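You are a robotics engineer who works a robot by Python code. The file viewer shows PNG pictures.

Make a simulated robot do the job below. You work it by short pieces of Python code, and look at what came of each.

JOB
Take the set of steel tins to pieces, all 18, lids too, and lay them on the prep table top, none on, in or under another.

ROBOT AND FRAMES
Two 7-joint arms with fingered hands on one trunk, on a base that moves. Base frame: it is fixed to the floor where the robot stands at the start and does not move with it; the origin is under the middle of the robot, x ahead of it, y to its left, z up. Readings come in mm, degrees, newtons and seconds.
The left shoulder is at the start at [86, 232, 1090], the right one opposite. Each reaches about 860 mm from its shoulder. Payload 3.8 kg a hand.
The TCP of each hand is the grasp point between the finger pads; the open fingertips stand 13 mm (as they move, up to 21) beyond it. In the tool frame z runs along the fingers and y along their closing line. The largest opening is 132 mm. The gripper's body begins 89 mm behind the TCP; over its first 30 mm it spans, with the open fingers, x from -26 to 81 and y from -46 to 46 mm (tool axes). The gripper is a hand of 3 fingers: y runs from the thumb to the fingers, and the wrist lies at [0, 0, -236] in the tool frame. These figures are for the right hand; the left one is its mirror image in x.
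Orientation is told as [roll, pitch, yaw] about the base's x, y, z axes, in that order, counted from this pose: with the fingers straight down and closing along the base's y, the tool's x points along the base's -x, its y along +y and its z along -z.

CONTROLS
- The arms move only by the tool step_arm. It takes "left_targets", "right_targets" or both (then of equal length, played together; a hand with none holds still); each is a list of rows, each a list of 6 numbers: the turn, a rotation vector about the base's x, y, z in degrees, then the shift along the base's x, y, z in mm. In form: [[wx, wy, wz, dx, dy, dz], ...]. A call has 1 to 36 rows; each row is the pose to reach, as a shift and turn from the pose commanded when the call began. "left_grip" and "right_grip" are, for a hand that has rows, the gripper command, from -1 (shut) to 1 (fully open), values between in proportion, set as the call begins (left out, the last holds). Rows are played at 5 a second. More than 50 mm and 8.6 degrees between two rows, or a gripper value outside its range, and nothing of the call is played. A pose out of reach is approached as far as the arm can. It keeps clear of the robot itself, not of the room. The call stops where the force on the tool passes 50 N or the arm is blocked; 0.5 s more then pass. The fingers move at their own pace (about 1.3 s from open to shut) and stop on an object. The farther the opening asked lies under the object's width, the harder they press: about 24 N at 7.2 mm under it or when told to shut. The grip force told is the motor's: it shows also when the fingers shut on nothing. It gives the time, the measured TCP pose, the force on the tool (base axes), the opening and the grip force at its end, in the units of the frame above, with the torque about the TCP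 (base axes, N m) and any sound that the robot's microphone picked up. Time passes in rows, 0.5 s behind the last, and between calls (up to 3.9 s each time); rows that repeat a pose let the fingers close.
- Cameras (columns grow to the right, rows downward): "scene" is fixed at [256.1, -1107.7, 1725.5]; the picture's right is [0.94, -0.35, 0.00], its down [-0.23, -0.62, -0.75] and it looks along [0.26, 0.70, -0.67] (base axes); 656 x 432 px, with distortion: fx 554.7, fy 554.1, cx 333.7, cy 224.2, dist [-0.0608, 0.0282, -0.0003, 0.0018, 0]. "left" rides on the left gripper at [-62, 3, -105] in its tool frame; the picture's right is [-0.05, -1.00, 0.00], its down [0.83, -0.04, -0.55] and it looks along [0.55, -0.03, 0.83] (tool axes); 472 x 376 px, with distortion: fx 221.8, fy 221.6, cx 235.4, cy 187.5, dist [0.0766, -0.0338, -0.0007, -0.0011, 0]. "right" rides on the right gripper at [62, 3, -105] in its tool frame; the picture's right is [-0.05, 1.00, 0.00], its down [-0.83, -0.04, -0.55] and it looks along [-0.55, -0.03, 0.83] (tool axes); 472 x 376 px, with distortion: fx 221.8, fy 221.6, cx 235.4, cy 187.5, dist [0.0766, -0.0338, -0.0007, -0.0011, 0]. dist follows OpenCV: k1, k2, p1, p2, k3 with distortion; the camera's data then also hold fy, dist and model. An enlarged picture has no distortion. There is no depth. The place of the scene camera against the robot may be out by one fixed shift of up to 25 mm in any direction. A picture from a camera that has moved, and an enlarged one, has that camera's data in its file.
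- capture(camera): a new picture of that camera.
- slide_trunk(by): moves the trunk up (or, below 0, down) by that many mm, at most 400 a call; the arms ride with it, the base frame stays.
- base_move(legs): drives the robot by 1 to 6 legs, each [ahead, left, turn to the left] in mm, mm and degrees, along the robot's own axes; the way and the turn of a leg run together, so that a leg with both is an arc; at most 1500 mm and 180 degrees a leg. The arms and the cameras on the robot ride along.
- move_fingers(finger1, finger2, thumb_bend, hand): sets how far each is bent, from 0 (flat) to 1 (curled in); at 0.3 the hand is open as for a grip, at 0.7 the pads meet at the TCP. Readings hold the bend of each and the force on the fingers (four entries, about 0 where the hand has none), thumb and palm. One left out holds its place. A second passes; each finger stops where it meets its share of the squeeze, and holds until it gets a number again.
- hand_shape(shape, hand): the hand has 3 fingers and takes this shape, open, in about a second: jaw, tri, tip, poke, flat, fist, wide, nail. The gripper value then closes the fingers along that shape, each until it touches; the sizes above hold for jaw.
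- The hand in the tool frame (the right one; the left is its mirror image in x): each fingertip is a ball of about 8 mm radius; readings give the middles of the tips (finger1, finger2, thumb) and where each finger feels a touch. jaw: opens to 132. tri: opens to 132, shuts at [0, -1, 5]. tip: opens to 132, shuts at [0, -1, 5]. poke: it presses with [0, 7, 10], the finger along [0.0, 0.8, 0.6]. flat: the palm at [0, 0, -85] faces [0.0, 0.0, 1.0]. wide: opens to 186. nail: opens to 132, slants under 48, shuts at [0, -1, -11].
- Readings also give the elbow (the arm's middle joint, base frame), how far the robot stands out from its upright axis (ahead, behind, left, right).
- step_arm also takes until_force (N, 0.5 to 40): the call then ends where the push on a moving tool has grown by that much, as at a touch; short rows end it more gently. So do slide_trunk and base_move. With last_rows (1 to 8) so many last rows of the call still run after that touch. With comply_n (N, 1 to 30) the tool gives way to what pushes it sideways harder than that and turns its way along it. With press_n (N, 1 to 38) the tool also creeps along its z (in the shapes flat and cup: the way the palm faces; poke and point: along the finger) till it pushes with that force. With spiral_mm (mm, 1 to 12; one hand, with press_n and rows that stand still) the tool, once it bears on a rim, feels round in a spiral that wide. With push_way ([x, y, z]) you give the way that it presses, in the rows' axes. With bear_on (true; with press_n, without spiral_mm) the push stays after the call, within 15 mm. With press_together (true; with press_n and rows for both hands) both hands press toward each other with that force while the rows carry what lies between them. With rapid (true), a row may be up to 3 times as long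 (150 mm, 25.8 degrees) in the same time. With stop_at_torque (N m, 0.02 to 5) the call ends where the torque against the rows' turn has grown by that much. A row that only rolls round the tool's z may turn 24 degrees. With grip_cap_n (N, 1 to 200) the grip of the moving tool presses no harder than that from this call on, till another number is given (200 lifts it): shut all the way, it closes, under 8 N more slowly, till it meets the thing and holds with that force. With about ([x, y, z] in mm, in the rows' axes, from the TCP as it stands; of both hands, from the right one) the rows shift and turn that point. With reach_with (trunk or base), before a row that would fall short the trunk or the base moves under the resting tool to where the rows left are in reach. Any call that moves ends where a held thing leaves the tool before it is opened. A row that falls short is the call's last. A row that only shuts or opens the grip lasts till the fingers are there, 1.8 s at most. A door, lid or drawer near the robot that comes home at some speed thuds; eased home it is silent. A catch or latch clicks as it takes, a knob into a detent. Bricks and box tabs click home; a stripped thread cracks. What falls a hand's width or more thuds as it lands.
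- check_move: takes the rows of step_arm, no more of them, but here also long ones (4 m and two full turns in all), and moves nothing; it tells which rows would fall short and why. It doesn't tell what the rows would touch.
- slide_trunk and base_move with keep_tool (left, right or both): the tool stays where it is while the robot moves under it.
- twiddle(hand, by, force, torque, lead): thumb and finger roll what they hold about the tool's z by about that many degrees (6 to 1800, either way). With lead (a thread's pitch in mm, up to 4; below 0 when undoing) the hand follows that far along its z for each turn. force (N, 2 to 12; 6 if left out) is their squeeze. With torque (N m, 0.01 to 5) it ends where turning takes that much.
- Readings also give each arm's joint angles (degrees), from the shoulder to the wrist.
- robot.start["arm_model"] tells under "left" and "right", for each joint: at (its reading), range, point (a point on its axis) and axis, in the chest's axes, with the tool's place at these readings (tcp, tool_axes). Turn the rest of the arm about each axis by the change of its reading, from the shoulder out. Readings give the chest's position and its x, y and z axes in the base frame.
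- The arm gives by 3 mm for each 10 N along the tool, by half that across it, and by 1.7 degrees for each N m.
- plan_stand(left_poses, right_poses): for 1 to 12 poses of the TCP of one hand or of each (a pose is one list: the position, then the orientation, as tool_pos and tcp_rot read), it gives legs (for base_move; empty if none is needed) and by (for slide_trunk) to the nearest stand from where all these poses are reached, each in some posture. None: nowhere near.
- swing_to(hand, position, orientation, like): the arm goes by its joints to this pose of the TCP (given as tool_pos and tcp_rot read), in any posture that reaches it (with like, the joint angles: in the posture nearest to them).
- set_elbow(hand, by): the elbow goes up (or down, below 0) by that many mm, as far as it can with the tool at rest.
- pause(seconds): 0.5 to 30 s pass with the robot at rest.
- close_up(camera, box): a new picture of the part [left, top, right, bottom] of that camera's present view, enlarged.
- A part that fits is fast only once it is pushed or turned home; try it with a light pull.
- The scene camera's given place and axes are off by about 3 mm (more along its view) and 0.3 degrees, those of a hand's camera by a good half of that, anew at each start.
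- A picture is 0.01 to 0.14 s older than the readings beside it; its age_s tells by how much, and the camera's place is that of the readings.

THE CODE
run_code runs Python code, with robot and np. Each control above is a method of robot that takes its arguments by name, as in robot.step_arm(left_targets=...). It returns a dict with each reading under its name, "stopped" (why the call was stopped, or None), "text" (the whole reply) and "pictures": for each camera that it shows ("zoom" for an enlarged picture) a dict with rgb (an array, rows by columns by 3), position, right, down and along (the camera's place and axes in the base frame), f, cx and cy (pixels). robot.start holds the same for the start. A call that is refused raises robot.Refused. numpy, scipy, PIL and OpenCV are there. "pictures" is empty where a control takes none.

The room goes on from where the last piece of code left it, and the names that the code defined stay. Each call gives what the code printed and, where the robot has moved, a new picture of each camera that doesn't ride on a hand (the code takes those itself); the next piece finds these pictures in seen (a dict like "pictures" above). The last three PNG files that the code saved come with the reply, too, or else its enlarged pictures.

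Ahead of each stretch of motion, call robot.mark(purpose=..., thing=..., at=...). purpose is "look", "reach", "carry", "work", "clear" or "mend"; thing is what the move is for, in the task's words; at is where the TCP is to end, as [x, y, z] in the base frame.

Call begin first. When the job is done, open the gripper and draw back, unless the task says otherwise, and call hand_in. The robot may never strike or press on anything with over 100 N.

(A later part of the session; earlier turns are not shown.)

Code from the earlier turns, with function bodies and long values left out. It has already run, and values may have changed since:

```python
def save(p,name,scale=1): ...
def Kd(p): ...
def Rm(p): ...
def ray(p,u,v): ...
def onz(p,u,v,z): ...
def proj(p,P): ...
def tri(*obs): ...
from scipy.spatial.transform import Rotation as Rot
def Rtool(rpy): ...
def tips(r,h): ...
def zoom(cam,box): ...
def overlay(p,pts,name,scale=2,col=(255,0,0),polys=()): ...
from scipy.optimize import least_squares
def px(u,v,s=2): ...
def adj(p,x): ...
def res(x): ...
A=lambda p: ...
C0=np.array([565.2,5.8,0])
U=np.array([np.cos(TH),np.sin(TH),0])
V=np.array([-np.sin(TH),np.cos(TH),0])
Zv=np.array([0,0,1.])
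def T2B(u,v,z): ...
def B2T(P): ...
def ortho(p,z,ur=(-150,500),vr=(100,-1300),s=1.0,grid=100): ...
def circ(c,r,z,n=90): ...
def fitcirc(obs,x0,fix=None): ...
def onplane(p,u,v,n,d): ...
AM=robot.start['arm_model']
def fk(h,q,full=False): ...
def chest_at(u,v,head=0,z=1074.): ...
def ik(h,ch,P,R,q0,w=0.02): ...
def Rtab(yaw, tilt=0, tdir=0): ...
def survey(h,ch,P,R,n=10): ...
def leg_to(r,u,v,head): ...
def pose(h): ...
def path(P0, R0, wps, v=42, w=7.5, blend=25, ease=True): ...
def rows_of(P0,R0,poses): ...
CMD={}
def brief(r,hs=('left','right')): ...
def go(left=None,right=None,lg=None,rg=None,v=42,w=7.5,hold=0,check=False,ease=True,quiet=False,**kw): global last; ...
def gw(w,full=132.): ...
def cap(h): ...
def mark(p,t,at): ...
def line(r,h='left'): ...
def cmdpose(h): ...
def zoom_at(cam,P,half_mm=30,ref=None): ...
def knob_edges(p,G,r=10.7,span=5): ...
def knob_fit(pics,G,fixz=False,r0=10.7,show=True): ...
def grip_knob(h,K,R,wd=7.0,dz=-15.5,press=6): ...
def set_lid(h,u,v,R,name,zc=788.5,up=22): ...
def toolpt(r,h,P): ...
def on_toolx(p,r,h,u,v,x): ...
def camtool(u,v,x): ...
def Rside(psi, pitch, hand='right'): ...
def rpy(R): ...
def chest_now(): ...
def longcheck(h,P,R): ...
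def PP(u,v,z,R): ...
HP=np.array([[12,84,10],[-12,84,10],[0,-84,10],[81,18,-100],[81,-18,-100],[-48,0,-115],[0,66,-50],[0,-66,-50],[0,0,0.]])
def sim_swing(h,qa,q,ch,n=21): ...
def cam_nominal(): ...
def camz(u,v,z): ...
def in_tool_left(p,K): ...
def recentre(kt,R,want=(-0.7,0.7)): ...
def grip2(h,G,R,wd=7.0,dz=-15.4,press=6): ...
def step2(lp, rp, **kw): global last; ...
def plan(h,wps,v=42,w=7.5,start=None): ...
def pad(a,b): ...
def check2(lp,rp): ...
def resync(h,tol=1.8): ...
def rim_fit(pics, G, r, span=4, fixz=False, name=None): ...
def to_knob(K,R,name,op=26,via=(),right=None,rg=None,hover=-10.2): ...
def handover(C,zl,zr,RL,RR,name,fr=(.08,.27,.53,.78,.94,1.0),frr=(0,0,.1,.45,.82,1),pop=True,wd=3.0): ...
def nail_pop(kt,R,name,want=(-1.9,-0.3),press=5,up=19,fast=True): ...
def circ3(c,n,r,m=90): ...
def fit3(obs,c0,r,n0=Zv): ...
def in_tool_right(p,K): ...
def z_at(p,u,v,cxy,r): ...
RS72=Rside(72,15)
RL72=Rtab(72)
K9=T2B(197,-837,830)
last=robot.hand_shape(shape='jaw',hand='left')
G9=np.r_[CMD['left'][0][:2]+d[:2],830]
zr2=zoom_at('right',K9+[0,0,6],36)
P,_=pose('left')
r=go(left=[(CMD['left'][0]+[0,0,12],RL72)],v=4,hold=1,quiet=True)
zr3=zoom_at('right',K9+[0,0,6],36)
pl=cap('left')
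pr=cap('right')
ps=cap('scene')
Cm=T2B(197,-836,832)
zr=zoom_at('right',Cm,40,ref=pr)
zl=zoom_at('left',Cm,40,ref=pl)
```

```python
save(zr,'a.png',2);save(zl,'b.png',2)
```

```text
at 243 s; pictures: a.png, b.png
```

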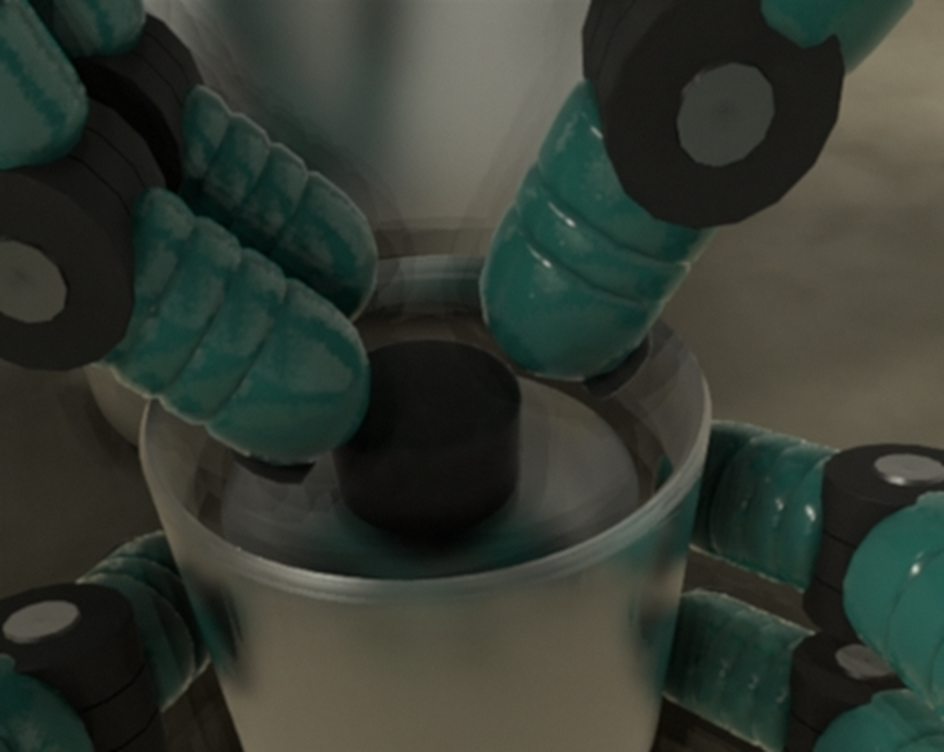

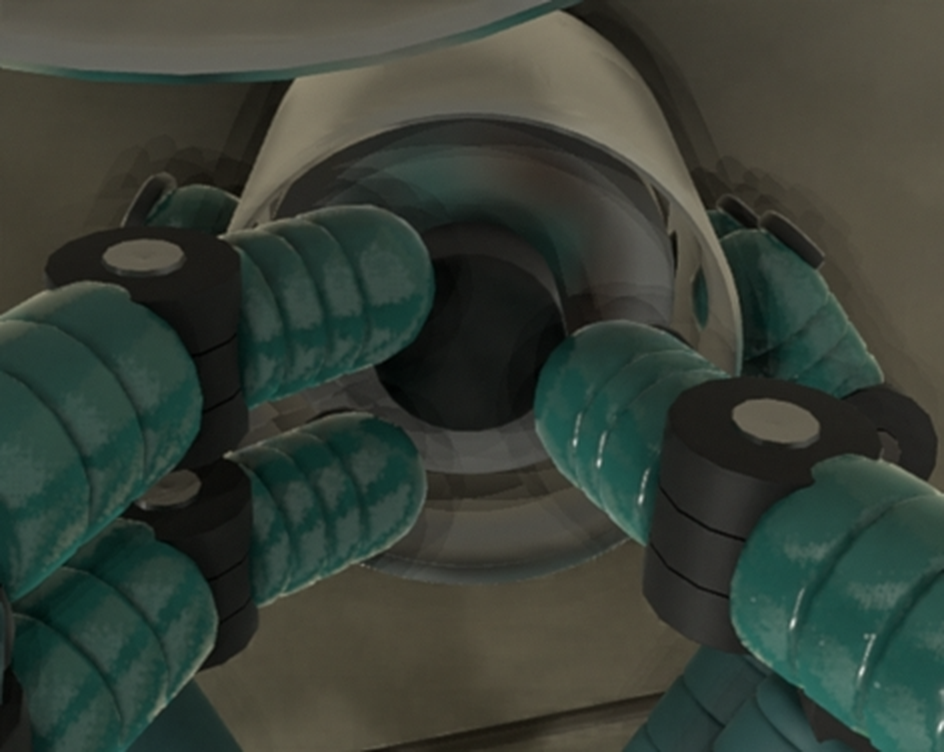

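```python
oR=[(zr,u/2-.25,v/2-.25) for u,v in[(140,440),(200,540),(290,578),(400,588),(520,575),(640,520),(711,415),(690,355),(430,255)]]
oL=[(zl,u/2-.25,v/2-.25) for u,v in[(290,178),(380,128),(470,114),(560,127),(650,168),(715,240),(742,330),(620,555),(500,583),(370,567)]]
xr,er=fitcirc(oR,np.r_[Cm[:2],28,832]);xl,el=fitcirc(oL,np.r_[Cm[:2],28,832])
print('R',B2T(np.r_[xr[:2],xr[3]]),xr[2],er);print('L',B2T(np.r_[xl[:2],xl[3]]),xl[2],el)
xr,er=fitcirc(oR,np.r_[Cm[:2],28,832],fix=832);xl,el=fitcirc(oL,np.r_[Cm[:2],28,832],fix=832)
print('R',B2T(np.r_[xr[:2],832]),xr[2],er);print('L',B2T(np.r_[xl[:2],832]),xl[2],el)
xb,eb=fitcirc(oR+oL,np.r_[Cm[:2],28,832]);print('both',B2T(np.r_[xb[:2],xb[3]]),xb[2],eb)
Mb=np.r_[xb[:2],xb[3]]
print('in right',in_tool_right(zr,Mb),'in left',in_tool_left(zl,Mb))
PR,RR=pose('right');PL,RL=pose('left');print(RR.T@(Mb-PR),RL.T@(Mb-PL))
print(CMD.keys(),B2T(cmdpose('right')[0]))
```

```text
R [ 168.4 -921.2  888.7] 0.0008396665474210709 1.1810934554011988e-05
L [ 212.4 -774.9  948.2] 4.018389875183933e-05 9.410324739820097e-07
R [ 190.9 -837.8  832. ] 28.748370530844426 0.3979259082051705
L [ 197.3 -836.5  832. ] 28.080700358759 0.6664315132928742
both [ 193.6 -836.5  830.5] 29.277291342136277 2.6311680664187627
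in right [29.4  0.1 -4.4] in left [ 2.2  2.  12.8]
[28.  -2.6 -3.2] [ 3.3  3.1 14.4]
dict_keys(['right']) [ 194.7 -841.1  802.7]
at 243 s; pictures: none, as the robot has not moved
```

```python
ml=in_tool_left(zl,np.r_[xl[:2],832]);mr=in_tool_right(zr,np.r_[xr[:2],832])
print(ml,mr,B2T(PL+RL@ml),B2T(PR+RR@mr))
Mw=(PL+RL@ml+PR+RR@mr)/2
mR=RS72.T@(Mw-CMD['right'][0]);print('mouth in right',mR)
def assembly(M,psi,roll,gap,dy=0,dx=0):
    # tin 8's mouth at M; right hand heading psi, rolled toward its thumb side (mouth to heading psi+90); left TCP 'gap' out along the axis
    hd=np.cos(np.radians(psi))*U+np.sin(np.radians(psi))*V
    Q=Rot.from_rotvec(-hd*np.radians(roll)).as_matrix()
    Rr=Q@Rside(psi,15);Rl=Q@Rtab(psi);a=Q@Zv
    return (M+a*gap+Rl[:,1]*dy+Rl[:,0]*dx,Rl),(M-Rr@mR,Rr),a
l,r,a=assembly(T2B(170,-770,1050),45,120,0);print(B2T(a+C0*1)-B2T(C0*1))
ch=chest_now()
def scan(M1,psi1,roll1=125,n=14,M0=T2B(197,-836,975),verbose=False):
    ql=np.array(last['left_joint angles']);qr=np.array(last['right_joint angles']);out=[]
    for s in np.linspace(0,1,n):
        l,r,a=assembly(M0+(M1-M0)*s,72+(psi1-72)*s,roll1*s,10)
        ql,e1,p1=ik('left',ch,*l,ql);qr,e2,p2=ik('right',ch,*r,qr)
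        out.append((e1,e2))
        if verbose: print(round(s,2),np.round(ql),round(e1,1),np.round(B2T(p1[3])),np.round(qr),round(e2,1),np.round(B2T(p2[3])))
    return np.max(out,0).round(1),np.round(ql),np.round(B2T(p1[3])),np.round(qr),np.round(B2T(p2[3]))
for psi1 in (72,55,40,20):
    for M in ((190,-800,1050),(180,-720,1060)):
        print(psi1,M,*scan(T2B(*M),psi1))
```

```text
[ 1.1 -1.5 11.3] [30.3 -2.1 -6.8] [ 198.6 -835.8  833.6] [ 193.2 -839.3  833.7]
mouth in right [30.9  0.1 -4.4]
[-0.6  0.6 -0.5]
72 (190, -800, 1050) [9.6 0. ] [ 159.  -20. -140.   99. -143.  113.  170.] [ -55. -664. 1201.] [ 64. 102. -54. 123.  58.  34.  -3.] [ -132. -1177.  1138.]
72 (180, -720, 1060) [42.6  0. ] [ 164.   -7. -137.  119. -146.  113.  170.] [ -40. -624. 1262.] [ 46.  78. -21. 130.  25.   4.  21.] [ -103. -1164.  1014.]
55 (190, -800, 1050) [28.1  0. ] [ 156.  -11. -140.  106. -162.  113.  170.] [ -22. -633. 1220.] [ 71. 107. -65. 138. 105.  35. -52.] [ -146. -1176.  1158.]
55 (180, -720, 1060) [56.8  2.8] [ 162.   -0. -138.  125. -162.  113.  170.] [ -15. -591. 1275.] [  46.   79.  -24.  142.  162.   26. -120.] [ -103. -1164.  1014.]
40 (190, -800, 1050) [66.7 13.1] [ 158.  -12. -139.  107. -162.  113.  170.] [ -28. -637. 1222.] [  23.   75.   -2.  142.  162.   26. -126.] [ -173. -1177.   984.]
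40 (180, -720, 1060) [88.8 33.6] [ 163.   -0. -136.  126. -162.  113.  170.] [ -19. -592. 1278.] [  41.   60.  -21.  142.  162.   35. -141.] [ -103. -1123.   916.]
20 (190, -800, 1050) [ 5.5 47.6] [ 44. -11. -15. 100. -77.  37. -86.] [-122. -486.  788.] [  27.   29.   -7.  142.  155.   36. -170.] [ -179. -1012.   790.]
20 (180, -720, 1060) [ 0.1 47.8] [  54.   30.  -38.  112. -161.  -16.   27.] [ -40. -286.  834.] [  43.   19.  -33.  142.  132.   66. -170.] [ -99. -931.  787.]
at 243 s; pictures: none, as the robot has not moved
```

```python
def pourpath(M1,psi1,roll1=122,n=17,M0=T2B(197,-836,975),spin=0):
    L=[];Rr=[]
    l,r,a=assembly(M0,72,0,38);L.append(l);Rr.append(r)
    for s in np.linspace(0,1,n+1)[1:]:
        l,r,a=assembly(M0+(M1-M0)*s,72+(psi1-72)*s,roll1*s,38*(1-s))
        l=(l[0],l[1]@Rot.from_euler('z',spin*s,degrees=True).as_matrix())
        L.append(l);Rr.append(r)
    return L,Rr
for psi1,M in ((72,(190,-800,1080)),(55,(190,-780,1080)),(40,(200,-760,1080)),(60,(180,-720,1100))):
    L,Rr=pourpath(T2B(*M),psi1);print(psi1,M);check2(L,Rr)
```

```text
72 (190, -800, 1080)
18 rows: ['every row is in reach']
55 (190, -780, 1080)
18 rows: ['left hand would fall short: row 16, 17, 18 (row 16: joint 5, 7 at its end (1 is at the shoulder); short by 4.0 mm and 4.0 degrees; another posture of the arm reaches the last pose; with reach_with the robot looks for a place from which the rows are in reach)']
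40 (200, -760, 1080)
18 rows: ['left hand would fall short: row 13, 14, 15, 16, 17, 18 (row 13: joint 5 at its end (1 is at the shoulder); short by 7.0 mm and 10.0 degrees; another posture of the arm reaches the last pose; with reach_with the robot looks for a place from which the rows are in reach)', 'right hand would fall short: row 15, 16, 17, 18 (row 15: joint 4, 5 at its end (1 is at the shoulder); short by 5.0 mm and 3.0 degrees; the last pose is in reach with the trunk moved by 50.0 mm; with reach_with the robot looks for a place from which the rows are in reach)']
60 (180, -720, 1100)
18 rows: ['left hand would fall short: row 17, 18 (row 17: joint 5, 7 at its end (1 is at the shoulder); short by 10.0 mm and 7.0 degrees; another posture of the arm reaches the last pose; with reach_with the robot looks for a place from which the rows are in reach)']
at 243 s; pictures: scene
```

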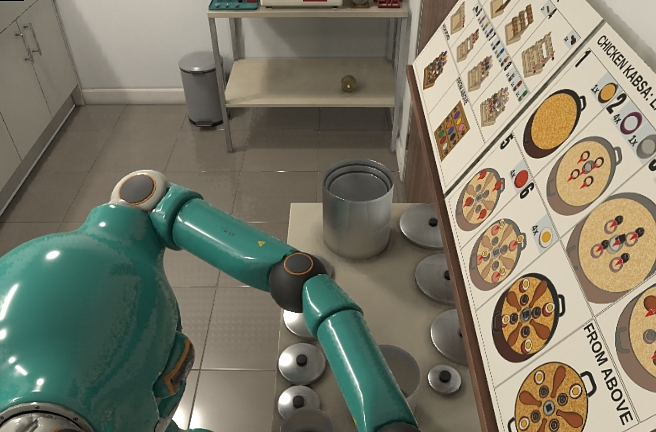

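```python
import re
def short(L,Rr):
    a={h+'_targets':rows_of(*cmdpose(h),ps) for h,ps in(('left',L),('right',Rr)) if ps is not None}
    t=robot.check_move(**a)['text']
    return 'OK' if 'every row is in reach' in t else [l[:110] for l in t.split('\n') if 'short' in l]
for psi1,M in ((72,(190,-800,1080)),(85,(200,-830,1060)),(72,(200,-820,1030)),(60,(200,-800,1050))):
  for spin in (-40,0,40):
    L,Rr=pourpath(T2B(*M),psi1,roll1=140,n=20,spin=spin);print(psi1,M,spin,short(L,Rr))
```

```text
72 (190, -800, 1080) -40 ['left hand would fall short: row 17, 18, 19, 20, 21 (row 17: joint 5, 7 at its end (1 is at the shoulder); shor']
72 (190, -800, 1080) 0 ['left hand would fall short: row 20, 21 (row 20: joint 6, 7 at its end (1 is at the shoulder); short by 3.0 mm ']
72 (190, -800, 1080) 40 ['left hand would fall short: row 21 (row 21: joint 2, 3, 6 at its end (1 is at the shoulder); short by 5.0 mm a']
85 (200, -830, 1060) -40 ['left hand would fall short: row 18, 19, 20, 21 (row 18: joint 6, 7 at its end (1 is at the shoulder); short by']
85 (200, -830, 1060) 0 ['left hand would fall short: row 21 (row 21: joint 2, 6 at its end (1 is at the shoulder); short by 6.0 mm and ']
85 (200, -830, 1060) 40 ['left hand would fall short: row 20, 21 (row 20: joint 2, 6 at its end (1 is at the shoulder); short by 1.0 mm ']
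72 (200, -820, 1030) -40 ['left hand would fall short: row 17, 18, 19, 20, 21 (row 17: joint 5, 7 at its end (1 is at the shoulder); shor']
72 (200, -820, 1030) 0 ['left hand would fall short: row 20, 21 (row 20: joint 2, 3, 6 at its end (1 is at the shoulder); short by 2.0 ']
72 (200, -820, 1030) 40 ['left hand would fall short: row 20, 21 (row 20: joint 2, 3, 6 at its end (1 is at the shoulder); short by 2.0 ']
60 (200, -800, 1050) -40 ['left hand would fall short: row 15, 16, 17, 18, 19, 20, 21 (row 15: joint 5, 7 at its end (1 is at the shoulde']
60 (200, -800, 1050) 0 ['left hand would fall short: row 20, 21 (row 20: joint 5, 6, 7 at its end (1 is at the shoulder); short by 6.0 ']
60 (200, -800, 1050) 40 ['left hand would fall short: row 20, 21 (row 20: joint 3, 6 at its end (1 is at the shoulder); short by 5.0 mm ']
at 243 s; pictures: scene
```

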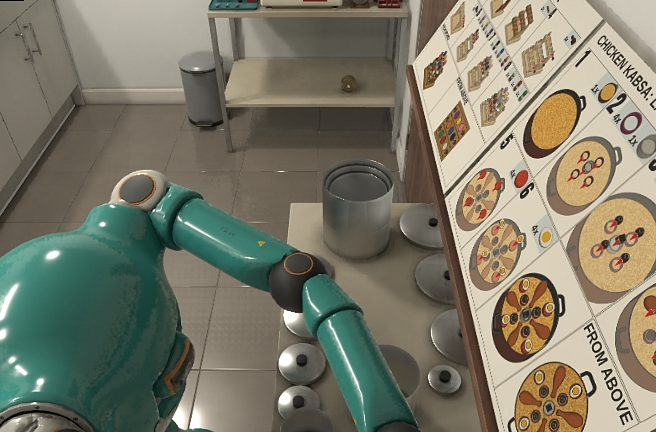

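```python
import time
def rod(a,t):
    K=np.array([[0,-a[2],a[1]],[a[2],0,-a[0]],[-a[1],a[0],0]]);return np.eye(3)+np.sin(t)*K+(1-np.cos(t))*K@K
AX={h:np.array([np.array(a)/np.linalg.norm(a) for a in AM[h]['axis']]) for h in('left','right')}
PT={h:np.array(AM[h]['point'],float) for h in('left','right')}
LO,HI=np.array(AM['left']['range']).T
def fkj(h,q):
    m=AM[h];R=np.eye(3);t=np.zeros(3);pts=np.zeros((7,3));ax=np.zeros((7,3));d=np.radians(q-np.array(m['at']))
    for i in range(7):
        p=PT[h][i];pts[i]=R@p+t;ax[i]=R@AX[h][i];Ri=rod(AX[h][i],d[i]);t=R@(p-Ri@p)+t;R=R@Ri
    P=R@np.array(m['tcp'])+t;Rt=R@np.array(m['tool_axes']).T
    return P,Rt,np.r_[np.cross(ax,P-pts).T,170*ax.T],pts
def ikf(h,ch,P,R,q,it=6):
    cp,cR=ch;Pc=cR.T@(P-cp);Rc=cR.T@R;q=q.copy()
    for k in range(it):
        p,r,J,pts=fkj(h,q);E=Rc@r.T;w=.5*np.array([E[2,1]-E[1,2],E[0,2]-E[2,0],E[1,0]-E[0,1]]);e=np.r_[Pc-p,170*w]
        if np.linalg.norm(e)<.3: break
        mg=np.minimum(q-LO,HI-q);Wt=np.clip(mg/25,.05,1)
        JW=J*Wt;q=np.clip(q+np.degrees(Wt*(JW.T@np.linalg.solve(JW@JW.T+25*np.eye(6),e))),LO+1,HI-1)
    return q,np.linalg.norm(e),pts@cR.T+cp
def hv(a): return np.cos(np.radians(a))*U+np.sin(np.radians(a))*V
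def asm(M,al,tilt,pr_,pl_,gap,low=0):
    Q=rod(np.cross(Zv,hv(al)),np.radians(tilt));Rr=Q@Rside(pr_,15);Rl=Q@Rtab(pl_);a=Q@Zv
    return (M+a*gap+low*(Q@hv(al)),Rl),(M-Rr@mR,Rr),a
def ppath(M1,al,pr_,pl_,tilt=135,n=14,M0=T2B(197,-836,975)):
    o=[asm(M0+(M1-M0)*s,al,tilt*s,72+(pr_-72)*s,72+(pl_-72)*s,38*(1-s)) for s in np.linspace(0,1,n+1)]
    return [x[0] for x in o],[x[1] for x in o]
def run(h,ps,q=None):
    q=np.array(last[h+'_joint angles']) if q is None else q;Q=[];em=0;el=[]
    for P,R in ps:
        q,e,pts=ikf(h,ch,P,R,q,8);Q.append(q);em=max(em,e);el.append(B2T(pts[3]))
    Q=np.array(Q);return em,np.minimum(Q-LO,HI-Q)[2:].min(),np.abs(np.diff(Q,axis=0)).max(),Q,np.array(el)
t0=time.time();res=[]
for M in ((200,-830,1020),(200,-900,1020),(130,-850,1050),(200,-760,1020),(210,-830,1090)):
  for al in (75,90,105,120,135,150):
    RRs={};LLs={}
    for p_ in (0,20,40,60,80,100):
        L,Rr=ppath(T2B(*M),al,p_,p_);RRs[p_]=run('right',Rr);LLs[p_]=run('left',L)
    for p_,a in RRs.items():
        for l_,b in LLs.items():
            if abs(p_-l_)<=40 and a[0]<2 and b[0]<2: res.append((round(min(a[1],b[1]),1),round(max(a[2],b[2])),M,al,p_,l_,np.round(b[3][-1]),np.round(b[4][-1]),np.round(a[3][-1]),np.round(a[4][-1])))
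res.sort(key=lambda x:-x[0]+max(0,x[1]-20)*.5);print(time.time()-t0,len(res))
for x in res[:14]: print(*x)
```

```text
18.56652045249939 0
at 243 s; pictures: none, as the robot has not moved
```

```python
L,Rr=ppath(T2B(200,-830,1020),135,60,60)
for h,ps in(('left',L),('right',Rr)):
    q=np.array(last[h+'_joint angles'])
    for P,R in ps:
        q,e,pts=ikf(h,ch,P,R,q,8);print(np.round(q),round(e,1),np.round(B2T(pts[3])))
```

```text
[138.  -4. -68.  26. -83. 102.  43.] 0.0 [  29. -598. 1183.]
[131.  10. -65.  57. -88.  95.  58.] 0.0 [  74. -527. 1177.]
[128.  17. -65.  75. -94.  88.  67.] 0.3 [  92. -484. 1169.]
[ 125.   23.  -66.   89. -102.   81.   74.] 0.1 [ 101. -450. 1162.]
[ 122.   27.  -67.  100. -112.   75.   81.] 0.1 [ 106. -423. 1153.]
[ 120.   30.  -69.  109. -125.   71.   89.] 0.1 [ 109. -402. 1140.]
[ 116.   32.  -71.  115. -140.   69.   96.] 0.1 [ 111. -388. 1120.]
[ 112.   32.  -74.  119. -156.   68.  101.] 0.1 [ 111. -378. 1095.]
[  92.   41.  -56.  127. -163.   79.   95.] 159.3 [  83. -302. 1192.]
[ 158.   14. -126.  120. -163.   74.  171.] 53.3 [  19. -526. 1291.]
[ 156.    7. -129.  118. -163.   86.  171.] 71.1 [  18. -555. 1269.]
[ 154.    0. -133.  113. -163.   97.  171.] 83.9 [  13. -585. 1242.]
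[ 151.   -6. -138.  107. -163.  106.  171.] 91.7 [   8. -609. 1211.]
[ 147.  -12. -143.   98. -163.  113.  171.] 95.2 [   4. -626. 1177.]
[ 143.  -16. -146.   89. -163.  114.  171.] 95.0 [   2. -635. 1147.]
[ 85. 101. -83. 112.  13.  39. 154.] 0.0 [ -115. -1171.  1142.]
[ 87. 103. -82. 115.   7.  33. 153.] 0.0 [ -125. -1172.  1152.]
[ 89. 105. -81. 118.   1.  27. 153.] 0.0 [ -134. -1173.  1160.]
[ 91. 107. -81. 122.  -7.  21. 154.] 0.0 [ -143. -1174.  1167.]
[ 93. 109. -81. 126. -19.  15. 158.] 0.2 [ -151. -1174.  1172.]
[ 96. 110. -83. 129. -39.  10. 171.] 0.9 [ -158. -1174.  1176.]
[ 19. 116.  -6. 129. -41.   1. 171.] 1.8 [ -159. -1162.  1204.]
[ 18. 124.  -8. 132. -45.  -9. 171.] 0.0 [ -157. -1142.  1241.]
[ 15. 134.  -9. 135. -49. -22. 171.] 0.1 [ -147. -1109.  1282.]
[ 10. 146. -11. 138. -50. -37. 171.] 0.2 [ -129. -1059.  1321.]
[  9. 146. -10. 140. -44. -43. 156.] 0.1 [ -126. -1057.  1321.]
[  7. 146.  -9. 142. -40. -50. 144.] 0.1 [ -120. -1056.  1319.]
[  4. 146.  -7. 143. -40. -57. 134.] 0.7 [ -112. -1056.  1315.]
[  1. 146.  -5. 143. -41. -63. 124.] 4.8 [ -102. -1055.  1310.]
[ -3. 146.  -3. 143. -43. -69. 115.] 4.6 [  -93. -1055.  1303.]
at 243 s; pictures: none, as the robot has not moved
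```

```python
def firstbad(h,ps):
    t=robot.check_move(**{h+'_targets':rows_of(*cmdpose(h),ps)})['text']
    if 'every row is in reach' in t: return 99
    m=re.search(r'row (\d+)',t);return int(m.group(1))
t0=time.time()
for M in ((220,-830,1020),(220,-760,1000),(150,-900,1020)):
  print(M)
  for al in (70,90,110,130):
    o=[]
    for p_ in (10,35,60,85):
        L,Rr=ppath(T2B(*M),al,p_,p_,tilt=140,n=20);o.append((firstbad('left',L),firstbad('right',Rr)))
    print(' ',al,o)
print(time.time()-t0)
```

```text
(220, -830, 1020)
  70 [(99, 4), (99, 4), (99, 4), (99, 4)]
  90 [(99, 4), (99, 4), (99, 5), (99, 5)]
  110 [(99, 4), (99, 5), (99, 5), (99, 6)]
  130 [(12, 10), (12, 7), (12, 8), (12, 8)]
(220, -760, 1000)
  70 [(99, 4), (99, 4), (99, 4), (99, 4)]
  90 [(99, 4), (99, 4), (99, 5), (99, 5)]
  110 [(99, 5), (99, 5), (99, 6), (99, 6)]
  130 [(12, 8), (13, 8), (13, 8), (13, 8)]
(150, -900, 1020)
  70 [(99, 3), (99, 3), (99, 4), (99, 4)]
  90 [(99, 4), (99, 4), (99, 4), (99, 4)]
  110 [(99, 5), (99, 5), (99, 5), (99, 5)]
  130 [(12, 99), (12, 99), (12, 15), (12, 12)]
32.91334390640259
at 243 s; pictures: scene
```

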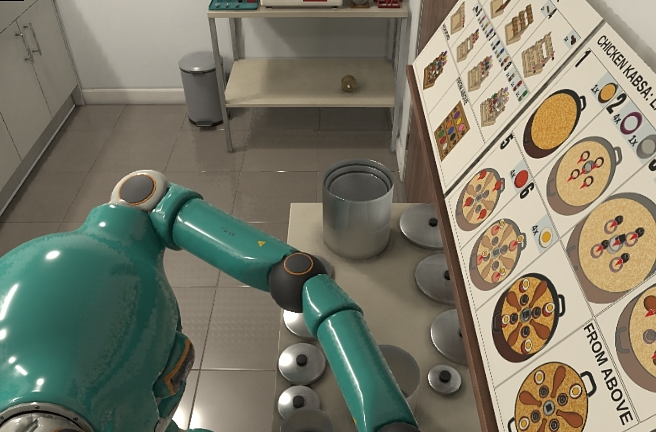

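```python
def both(L,Rr):
    t=robot.check_move(left_targets=rows_of(*cmdpose('left'),L),right_targets=rows_of(*cmdpose('right'),Rr))['text']
    if 'every row is in reach' in t: return 'OK'
    return ' '.join(l[0]+re.search(r'\(row (\d+: [^(;]*)',l).group(1)[:16] for l in t.split('\n') if 'fall short' in l)
for M in ((220,-830,1020),(220,-760,1020),(190,-900,1020)):
  print(M)
  for al in (80,95,110):
    o=[]
    for p_ in (10,35,60,85):
        L,Rr=ppath(T2B(*M),al,p_,p_,tilt=140,n=20);o.append(both(L,Rr))
    print(' ',al,o)
```

```text
(220, -830, 1020)
  80 ['r3: joint 7 at it', 'r4: joint 3, 7 at', 'r4: joint 3, 7 at', 'r4: joint 3, 7 at']
  95 ['r4: joint 3, 7 at', 'r4: joint 3, 7 at', 'r5: joint 3, 7 at', 'r5: joint 3, 7 at']
  110 ['r4: joint 7 at it', 'r5: joint 3, 7 at', 'r5: joint 3, 7 at', 'r6: joint 3, 7 at']
(220, -760, 1020)
  80 ['r3: joint 7 at it', 'r4: joint 3, 7 at', 'r4: joint 3, 7 at', 'r4: joint 3, 7 at']
  95 ['r4: joint 3, 7 at', 'r5: joint 3, 7 at', 'r5: joint 3, 7 at', 'r5: joint 3, 7 at']
  110 ['r5: joint 3, 7 at', 'r5: joint 3, 7 at', 'r5: joint 3, 7 at', 'r6: joint 3, 7 at']
(190, -900, 1020)
  80 ['r3: joint 7 at it', 'r4: joint 7 at it', 'r4: joint 3, 7 at', 'r4: joint 3, 7 at']
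  95 ['r4: joint 7 at it', 'r4: joint 7 at it', 'r4: joint 7 at it', 'r5: joint 3, 7 at']
  110 ['r5: joint 7 at it', 'r5: joint 7 at it', 'r5: joint 3, 7 at', 'r6: joint 3, 7 at']
at 243 s; pictures: scene
```

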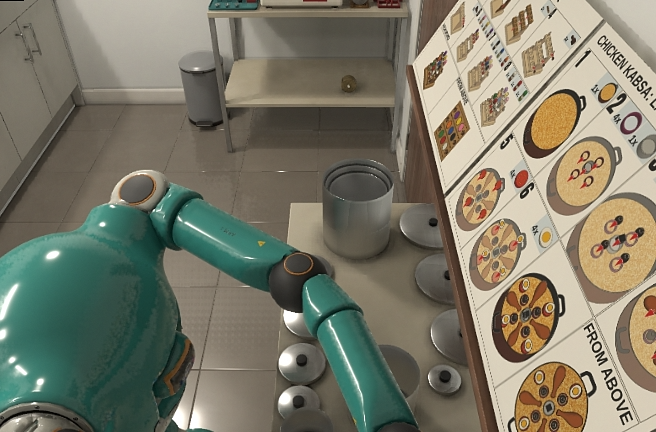

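```python
def ppath2(M1,al,pr_,pl_,tilt=140,n=20,M0=T2B(197,-836,975),all0=95):
    L=[];Rr=[]
    for s in np.linspace(0,1,n+1):
        t=tilt*s;f=min(1,t/105);M=M0+(M1-M0)*f
        _,r,a=asm(M,162+(al-162)*f,t,72+(pr_-72)*f,0,0);Rr.append(r)
        g=np.clip((t-70)/35,0,1)
        l,_,a=asm(M,all0+(al-all0)*g,t,0,72+(pl_-72)*f,45*(1-g));L.append(l)
    return L,Rr
for M in ((220,-830,1020),(220,-760,1020),(190,-900,1020),(220,-830,1090)):
  print(M)
  for al in (110,125,140):
    o=[]
    for d in (90,70,50):
        L,Rr=ppath2(T2B(*M),al,al-d,al-d);o.append(both(L,Rr))
    print(' ',al,o)
```

```text
(220, -830, 1020)
  110 ['r13: joint 4, 5 a', 'r13: joint 4 at i', "r9: the arm can't"]
  125 ['OK', 'r16: joint 4 at i', 'r11: joint 7 at i']
  140 ['OK', 'OK', 'r13: joint 7 at i']
(220, -760, 1020)
  110 ['r11: joint 4, 5 a', 'r12: joint 4 at i', 'OK']
  125 ['OK', 'r15: joint 4 at i', 'r11: joint 3, 7 a']
  140 ['OK', 'r21: joint 4 at i', 'r12: joint 3, 7 a']
(190, -900, 1020)
  110 ['r16: joint 1, 4 a', 'r15: joint 1, 4 a', 'r16: joint 2, 4 a']
  125 ['OK', 'r19: joint 1, 4 a', 'r18: joint 2, 4 a']
  140 ['OK', 'OK', 'r19: joint 2, 4 a']
(220, -830, 1090)
  110 ['r12: joint 4, 5 a', 'r20: joint 4 at i', 'OK']
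  125 ['OK', 'r17: joint 4 at i', 'r10: joint 7 at i']
  140 ['OK', 'OK', 'r12: joint 7 at i']
at 243 s; pictures: scene
```

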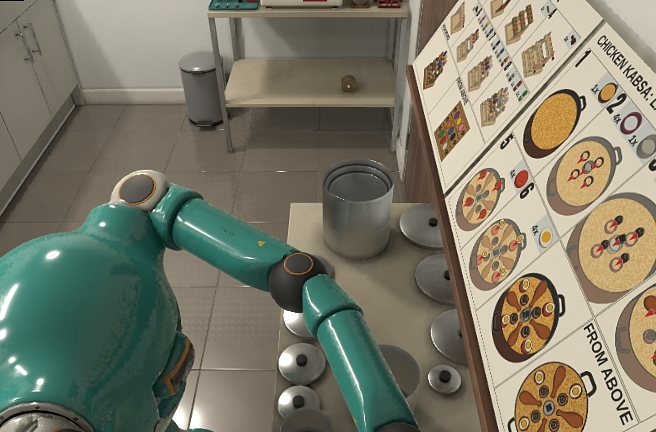

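```python
M0=T2B(197,-836,975);M1=T2B(205,-830,1105);AL=140;PS=50
def pour_pose(t,gap1=12):
    f=min(1,t/90);fs=f;M=M0+(M1-M0)*fs
    _,r,a=asm(M,162+(AL-162)*f,t,72+(PS-72)*f,0,0)
    g=np.clip((t-58)/32,0,1)
    l,_,a=asm(M,95+(AL-95)*g,t,0,72+(PS-72)*f,42+(gap1-42)*g)
    return l,r
def resample(fn,t0,t1,v=40,w=7.5,N=300):
    ts=np.linspace(t0,t1,N);o=[fn(t) for t in ts];c=[0]
    for i in range(1,N):
        c.append(c[-1]+max(max(np.linalg.norm(o[i][k][0]-o[i-1][k][0])/v,np.degrees(Rot.from_matrix(o[i][k][1]@o[i-1][k][1].T).magnitude())/w) for k in range(len(o[0]))))
    c=np.array(c);n=int(np.ceil(c[-1]+1));st=np.ones(n)
    if n>=3: st[0]=.55;st[-1]=.45
    tt=np.interp(np.cumsum(st)/st.sum()*c[-1],c,ts);o=[fn(t) for t in tt]
    return [[x[k] for x in o] for k in range(len(o[0]))]
L,Rr=resample(pour_pose,0,90);L2,R2=resample(lambda t:pour_pose(t,0),90,140)
l0,r0=pour_pose(0)
print(len(L),both([l0]+L+L2,[r0]+Rr+R2))
def ext(h,P,R):
    H=np.r_[HP,[[0,0,-236]]]*([1,1,1] if h=='right' else [-1,1,1]);return np.array([B2T(P+R@x) for x in H])
for l,r in list(zip([l0]+L+L2,[r0]+Rr+R2))[::2]:
    a=np.r_[ext('left',*l),ext('right',*r)];hi=a[a[:,2]>1110]
    print('umax high',round(hi[:,0].max()) if len(hi) else None,'lowest',np.round(a[a[:,2].argmin()]))
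```

```text
18 OK
umax high 239 lowest [ 158. -957.  927.]
umax high 241 lowest [ 129. -803.  942.]
umax high 244 lowest [ 146. -804.  945.]
umax high 253 lowest [ 166. -808.  953.]
umax high 269 lowest [ 187. -816.  966.]
umax high 268 lowest [ 201. -823.  977.]
umax high 261 lowest [ 211. -830.  988.]
umax high 254 lowest [ 221. -836. 1000.]
umax high 247 lowest [ 229. -842. 1012.]
umax high 241 lowest [ 235. -847. 1021.]
umax high 228 lowest [ 233. -837. 1024.]
umax high 224 lowest [  42. -693. 1004.]
umax high 221 lowest [  66. -713.  954.]
umax high 218 lowest [  89. -732.  924.]
at 243 s; pictures: scene
```

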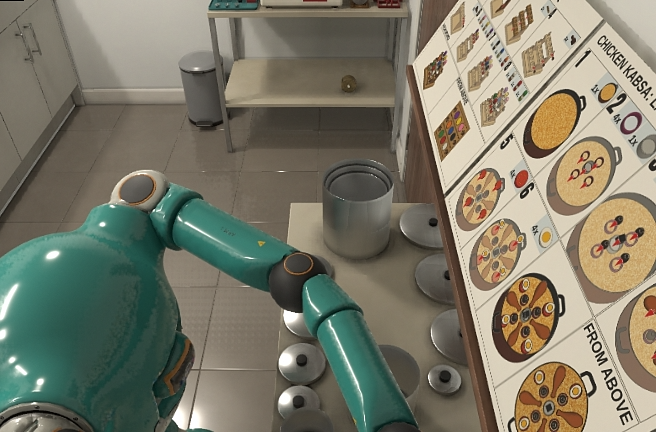

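```python
M0=T2B(190,-836,975);M1=T2B(182,-830,1105)
L,Rr=resample(pour_pose,0,90);L2,R2=resample(lambda t:pour_pose(t,0),90,140);l0,r0=pour_pose(0)
ok=both([l0]+L+L2,[r0]+Rr+R2);print(ok)
if ok=='OK':
    mark('carry','tin 8, to tip tin 9 out into the left hand',Rr[-1][0])
    PL0=pose('left')[0];PR0=CMD['right'][0]
    fl=(.12,.34,.58,.8,.94,1);fr=(0,.16,.42,.7,.9,1)
    r=step2([(PL0+(l0[0]-PL0)*f,l0[1]) for f in fl],[(PR0+(r0[0]-PR0)*f,r0[1]) for f in fr],grip_cap_n=200);line(r);line(r,'right')
    if not r['stopped']:
        last=robot.hand_shape(shape='nail',hand='left');line(last)
        r=step2(L,Rr,left_grip=gw(27));line(r);line(r,'right');print(r['left_joint angles'],r['right_joint angles'],B2T(np.array(r['left_elbow'])))
        pl=cap('left');pr=cap('right');save(pl,'a.png',2);save(pr,'b.png',2)
```

```text
OK
[ 191.5 -836.1 1015.5] mF None F [-0.3, -0.1, 0.6] tips [[-12.5, 14.2, 5.5], [12.6, 13.8, 5.4], [-0.6, -14.3, 3.9]] w 10.4 gf 0.1 [0.0, 0.0, 0.0, 0.0, 0.1, 0.0]  []
[ 187.9 -838.6  946. ] mF None F [0.8, -0.6, -0.5] tips [[11.8, 34.0, 4.5], [-11.5, 34.4, 5.3], [-0.4, -34.6, 4.0]] w 52.0 gf 24.3 [12.0, 11.5, 0.0, 0.0, 23.5, 0.0]  []
[ 191.7 -836.  1015.5] mF None F [0.1, 0.0, -1.1] tips [[-11.5, 66.0, 7.6], [11.8, 69.5, 7.1], [0.5, -70.9, 5.7]] w 131.4 gf 0.0 [0.1, 0.1, 0.0, 0.0, 0.1, 0.0]  []
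[ 172.9 -822.9 1103.5] mF None F [0.2, 0.9, -0.9] tips [[-12.5, 22.4, -10.5], [11.9, 20.5, -10.9], [0.5, -23.4, -12.4]] w 27.1 gf 0.1 [0.1, 0.1, 0.0, 0.1, 0.0, 0.0]  []
[ 202.9 -851.4 1104.7] mF None F [0.2, -0.2, -1.4] tips [[11.8, 34.0, 4.5], [-12.6, 32.8, 5.4], [-0.4, -34.6, 4.0]] w 51.9 gf 24.1 [11.8, 11.4, 0.1, 0.0, 24.0, 0.1]  []
[168.9, 19.9, -123.8, 124.1, 10.7, -71.9, -24.8] [86.5, 119.6, -69.3, 143.0, 129.9, 22.8, -28.4] [ -22.8 -500.7 1346.5]
at 251 s; pictures: scene, a.png, b.png
```

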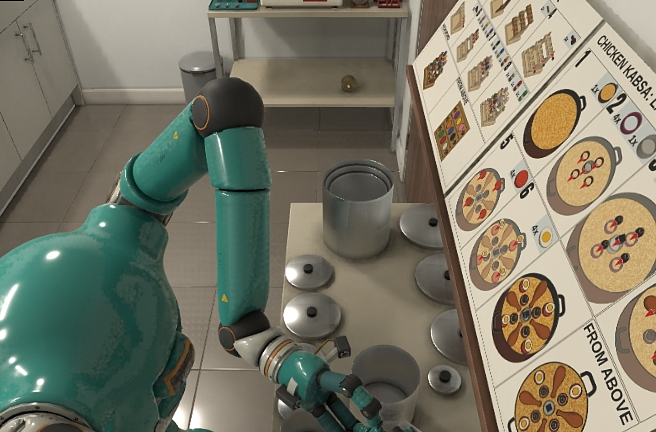

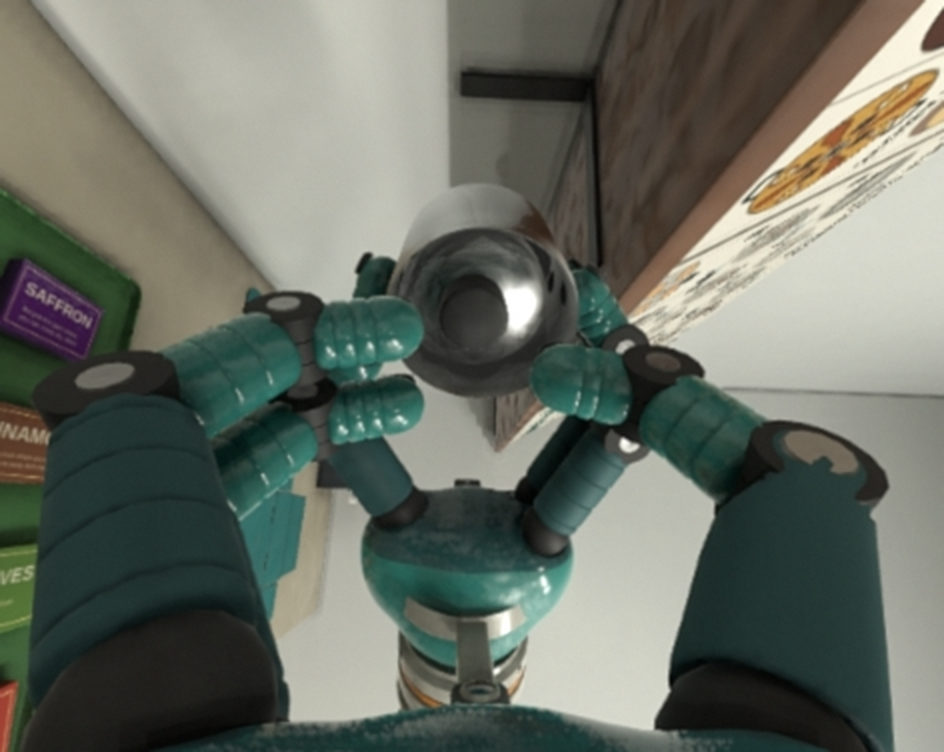

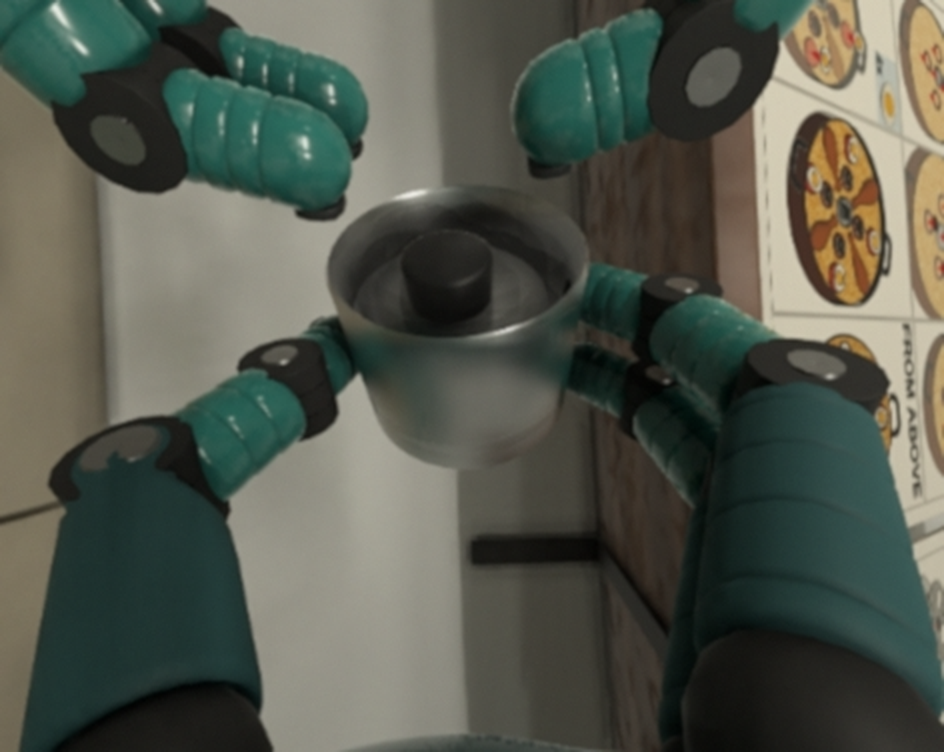

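```python
PL,RL=pose('left');PR,RR=pose('right');Mw=PR+RR@mR
zr=zoom_at('right',Mw,40,ref=pr);zl=zoom_at('left',Mw,40,ref=pl)
save(zr,'a.png',2);save(zl,'b.png',2)
print(RL.T@(Mw-PL), RL.T@(CMD['right'][0]+CMD['right'][1]@mR-CMD['left'][0]))
```

```text
[-1.2 -1.4 10.4] [-0.  0. 12.]
at 251 s; pictures: a.png, b.png
```

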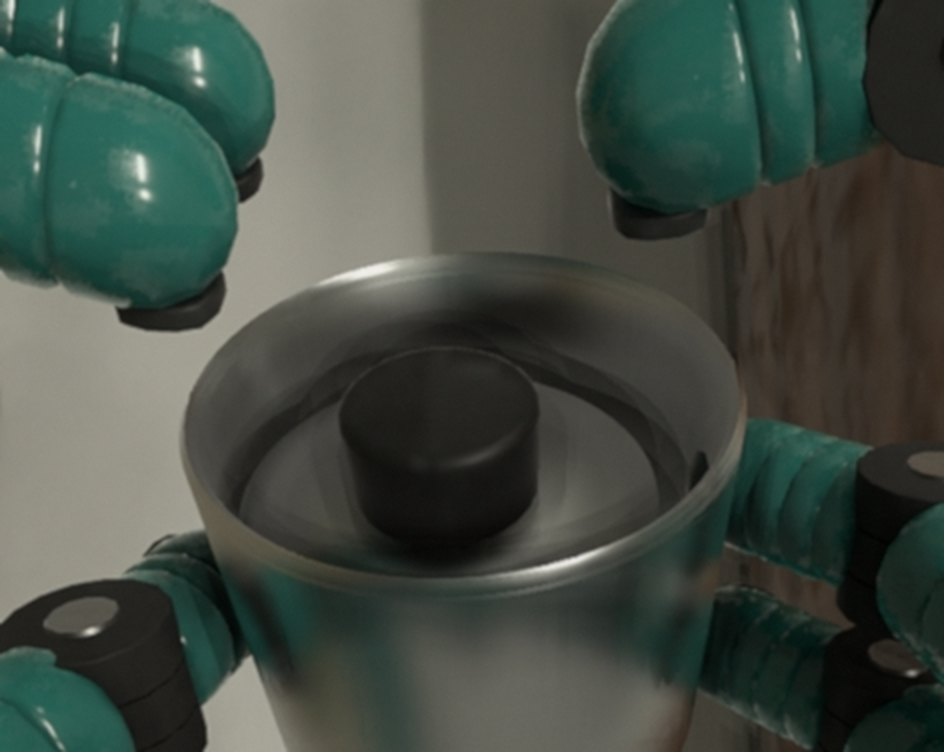

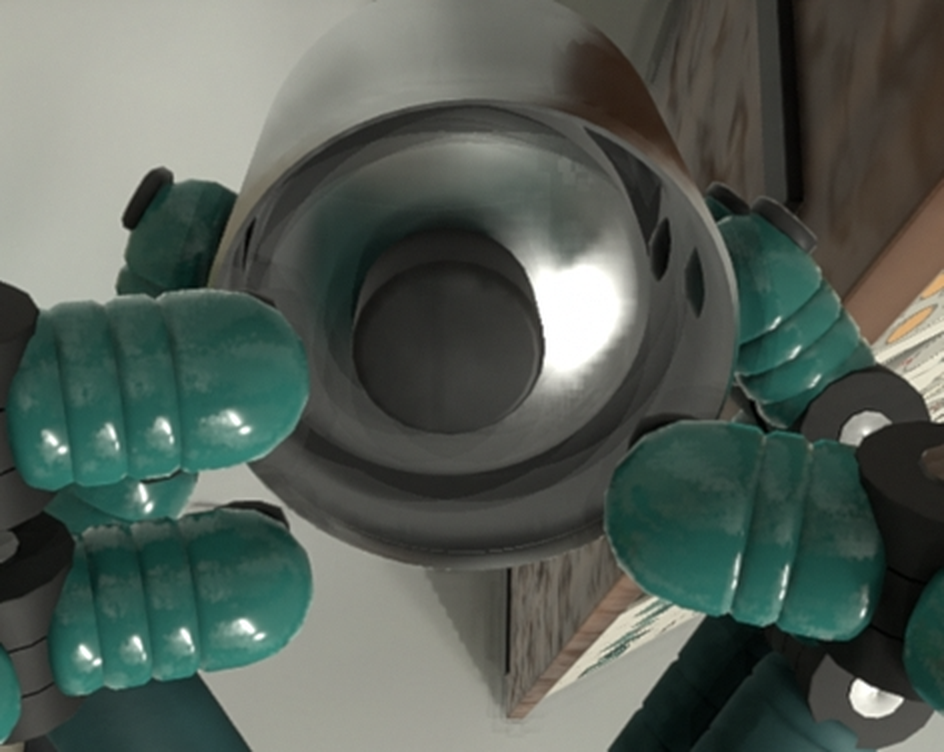

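```python
def fitn(obs,c0,r,n):
    rays=[ray(*o) for o in obs]
    f=lambda c:[np.linalg.norm(o+w*((c-o)@n)/(w@n)-c)-r for o,w in rays]
    s=least_squares(f,c0);return s.x,np.abs(s.fun).max()
h2=lambda p,pts:[(p,u/2-.25,v/2-.25) for u,v in pts]
a=-RL[:,2]
rimL,e1=fitn(h2(zl,[(250,200),(330,135),(465,99),(600,130),(690,195),(738,310),(722,415),(600,540),(470,571),(350,545),(255,470)]),Mw,28.3,a)
knL,e2=fitn(h2(zl,[(354,345),(378,288),(447,261),(515,287),(542,348),(515,405),(447,432),(380,405)]),Mw,10.2,a)
print(in_tool_left(zl,rimL),e1,in_tool_left(zl,knL),e2)
rimR,e1=fitn(h2(zr,[(183,435),(230,335),(330,278),(470,252),(620,278),(715,340),(746,410),(700,505),(590,568),(450,590),(310,572),(220,515)]),Mw,28.3,a)
knR,e2=fitn(h2(zr,[(340,415),(370,368),(440,347),(510,365),(539,408),(510,450),(440,470),(370,457)]),Mw,10.2,a)
print(in_tool_right(zr,rimR),e1,in_tool_right(zr,knR),e2)
print('right->left',RL.T@(PR+RR@in_tool_right(zr,rimR)-PL),RL.T@(PR+RR@in_tool_right(zr,knR)-PL))
print('down in left tool',RL.T@-Zv)
```

```text
[-1.4 -3.5 14.1] 0.5270001319615112 [-2.3 -0.8 15.1] 0.09643355153270683
[31.2 -2.  -9.7] 0.9532977928501367 [ 30.4  -3.9 -11.9] 0.5201246912386353
right->left [3.9 0.6 8.7] [6.2 2.6 8.9]
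down in left tool [ 0.  1. -0.]
at 251 s; pictures: none, as the robot has not moved
```

```python
def pp2(t): 
    g=12*(1-np.clip((t-90)/12,0,1));l,r,a=asm(M1,AL,t,PS,PS,g);return l,r
L,Rr=resample(pp2,90,120,v=7,w=5.5);print(len(L),both(L,Rr))
mark('work','tin 8: tip it so that tin 9 slides to the left fingertips',Rr[-1][0])
r=step2(L+[L[-1]]*2,Rr+[Rr[-1]]*2);line(r);line(r,'right');print(r['left_joint angles'],r['right_joint angles'])
pl=cap('left');pr=cap('right');PL,RL=pose('left');PR,RR=pose('right');Mw=PR+RR@mR
zr=zoom_at('right',Mw,40,ref=pr);zl=zoom_at('left',Mw,40,ref=pl)
save(zr,'a.png',2);save(zl,'b.png',2)
```

```text
7 OK
[ 180.6 -829.9 1102.9] mF [0.1, 0.03, -0.02] F [-0.1, 1.0, -0.5] tips [[-12.5, 22.4, -10.5], [11.9, 20.5, -10.9], [0.5, -23.4, -12.4]] w 27.1 gf 0.0 [0.0, 0.0, 0.0, 0.0, 0.1, 0.1]  []
[ 200.  -847.9 1120.5] mF [0.11, -0.08, -0.86] F [1.0, 0.5, -0.5] tips [[11.8, 34.0, 4.5], [-12.6, 32.8, 5.4], [-0.4, -34.6, 4.0]] w 51.9 gf 24.1 [11.9, 11.5, 0.0, 0.1, 24.1, 0.0]  []
[143.6, 13.1, -121.6, 110.7, -18.3, -103.6, -35.4] [83.7, 118.4, -69.7, 142.4, 116.4, 31.2, -47.5]
at 253 s; pictures: scene, a.png, b.png
```

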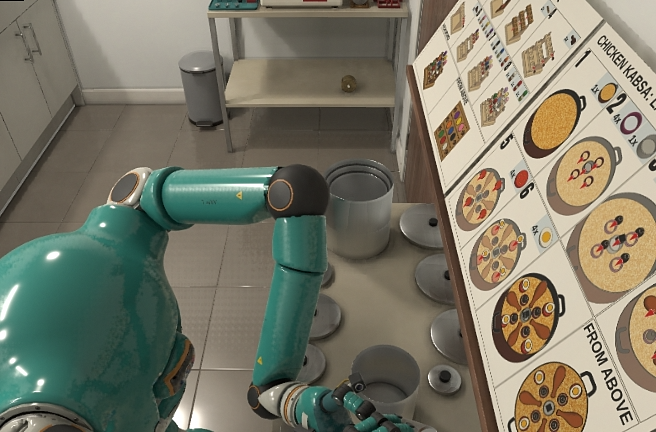

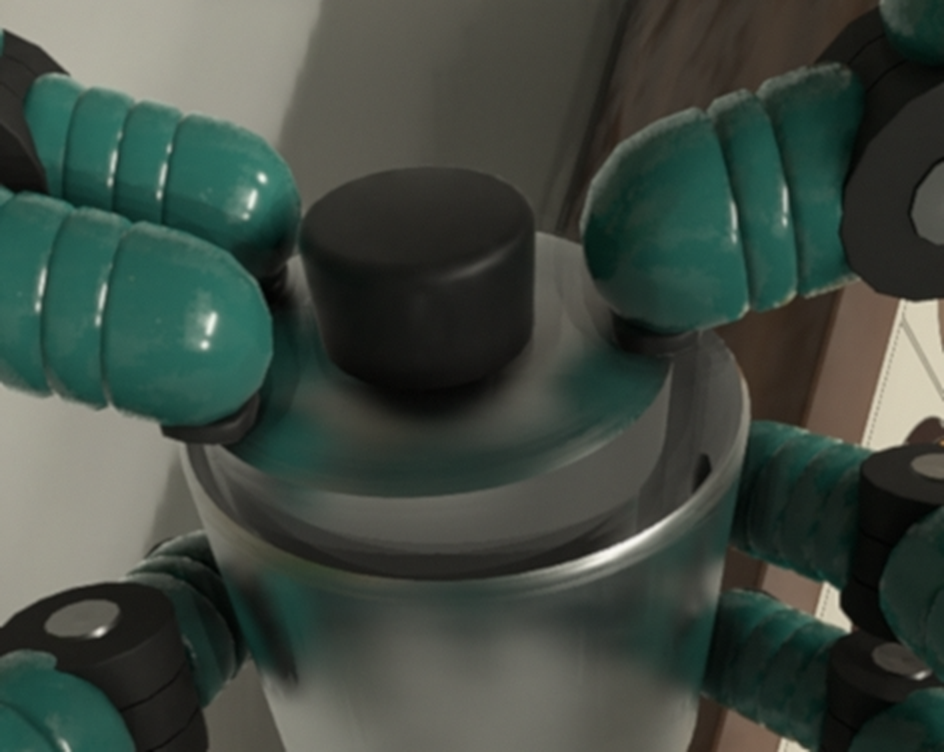

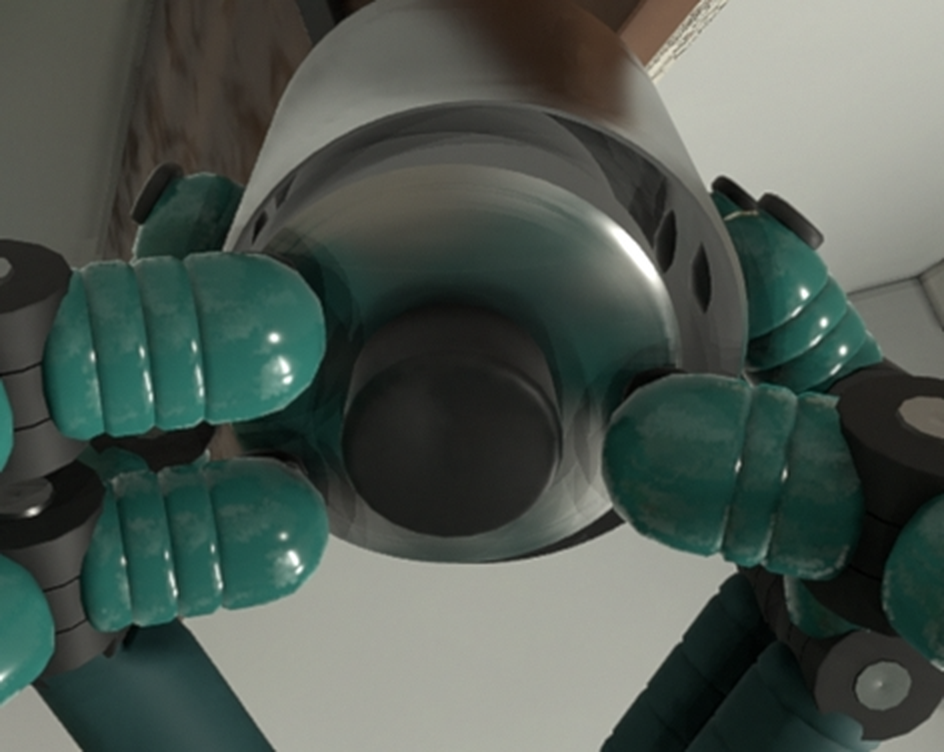

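```python
mark('reach','knob of tin 9',CMD['left'][0])
r=go(left=[],lg=gw(8),hold=3,quiet=True);line(r);line(r,'right')
pl=cap('left');pr=cap('right')
zr=zoom_at('right',Mw,40,ref=pr);zl=zoom_at('left',Mw,40,ref=pl)
save(zr,'a.png',2);save(zl,'b.png',2)
```

```text
[ 180.5 -830.  1102.7] mF [0.13, 0.08, -0.02] F [-0.3, -0.5, 0.9] tips [[-12.2, 12.9, -10.3], [11.6, 13.8, -10.6], [-0.1, -15.4, -13.6]] w 12.8 gf 13.1 [7.4, 6.2, 0.1, 0.0, 14.1, 0.0]  []
[ 200.  -847.8 1120.7] mF [0.17, -0.02, -0.65] F [0.2, 0.6, -0.7] tips [[11.8, 34.0, 4.5], [-12.6, 32.8, 5.4], [-0.4, -34.6, 4.0]] w 51.9 gf 24.0 [11.9, 11.5, 0.1, 0.0, 23.8, 0.1]  []
at 255 s; pictures: scene, a.png, b.png
```

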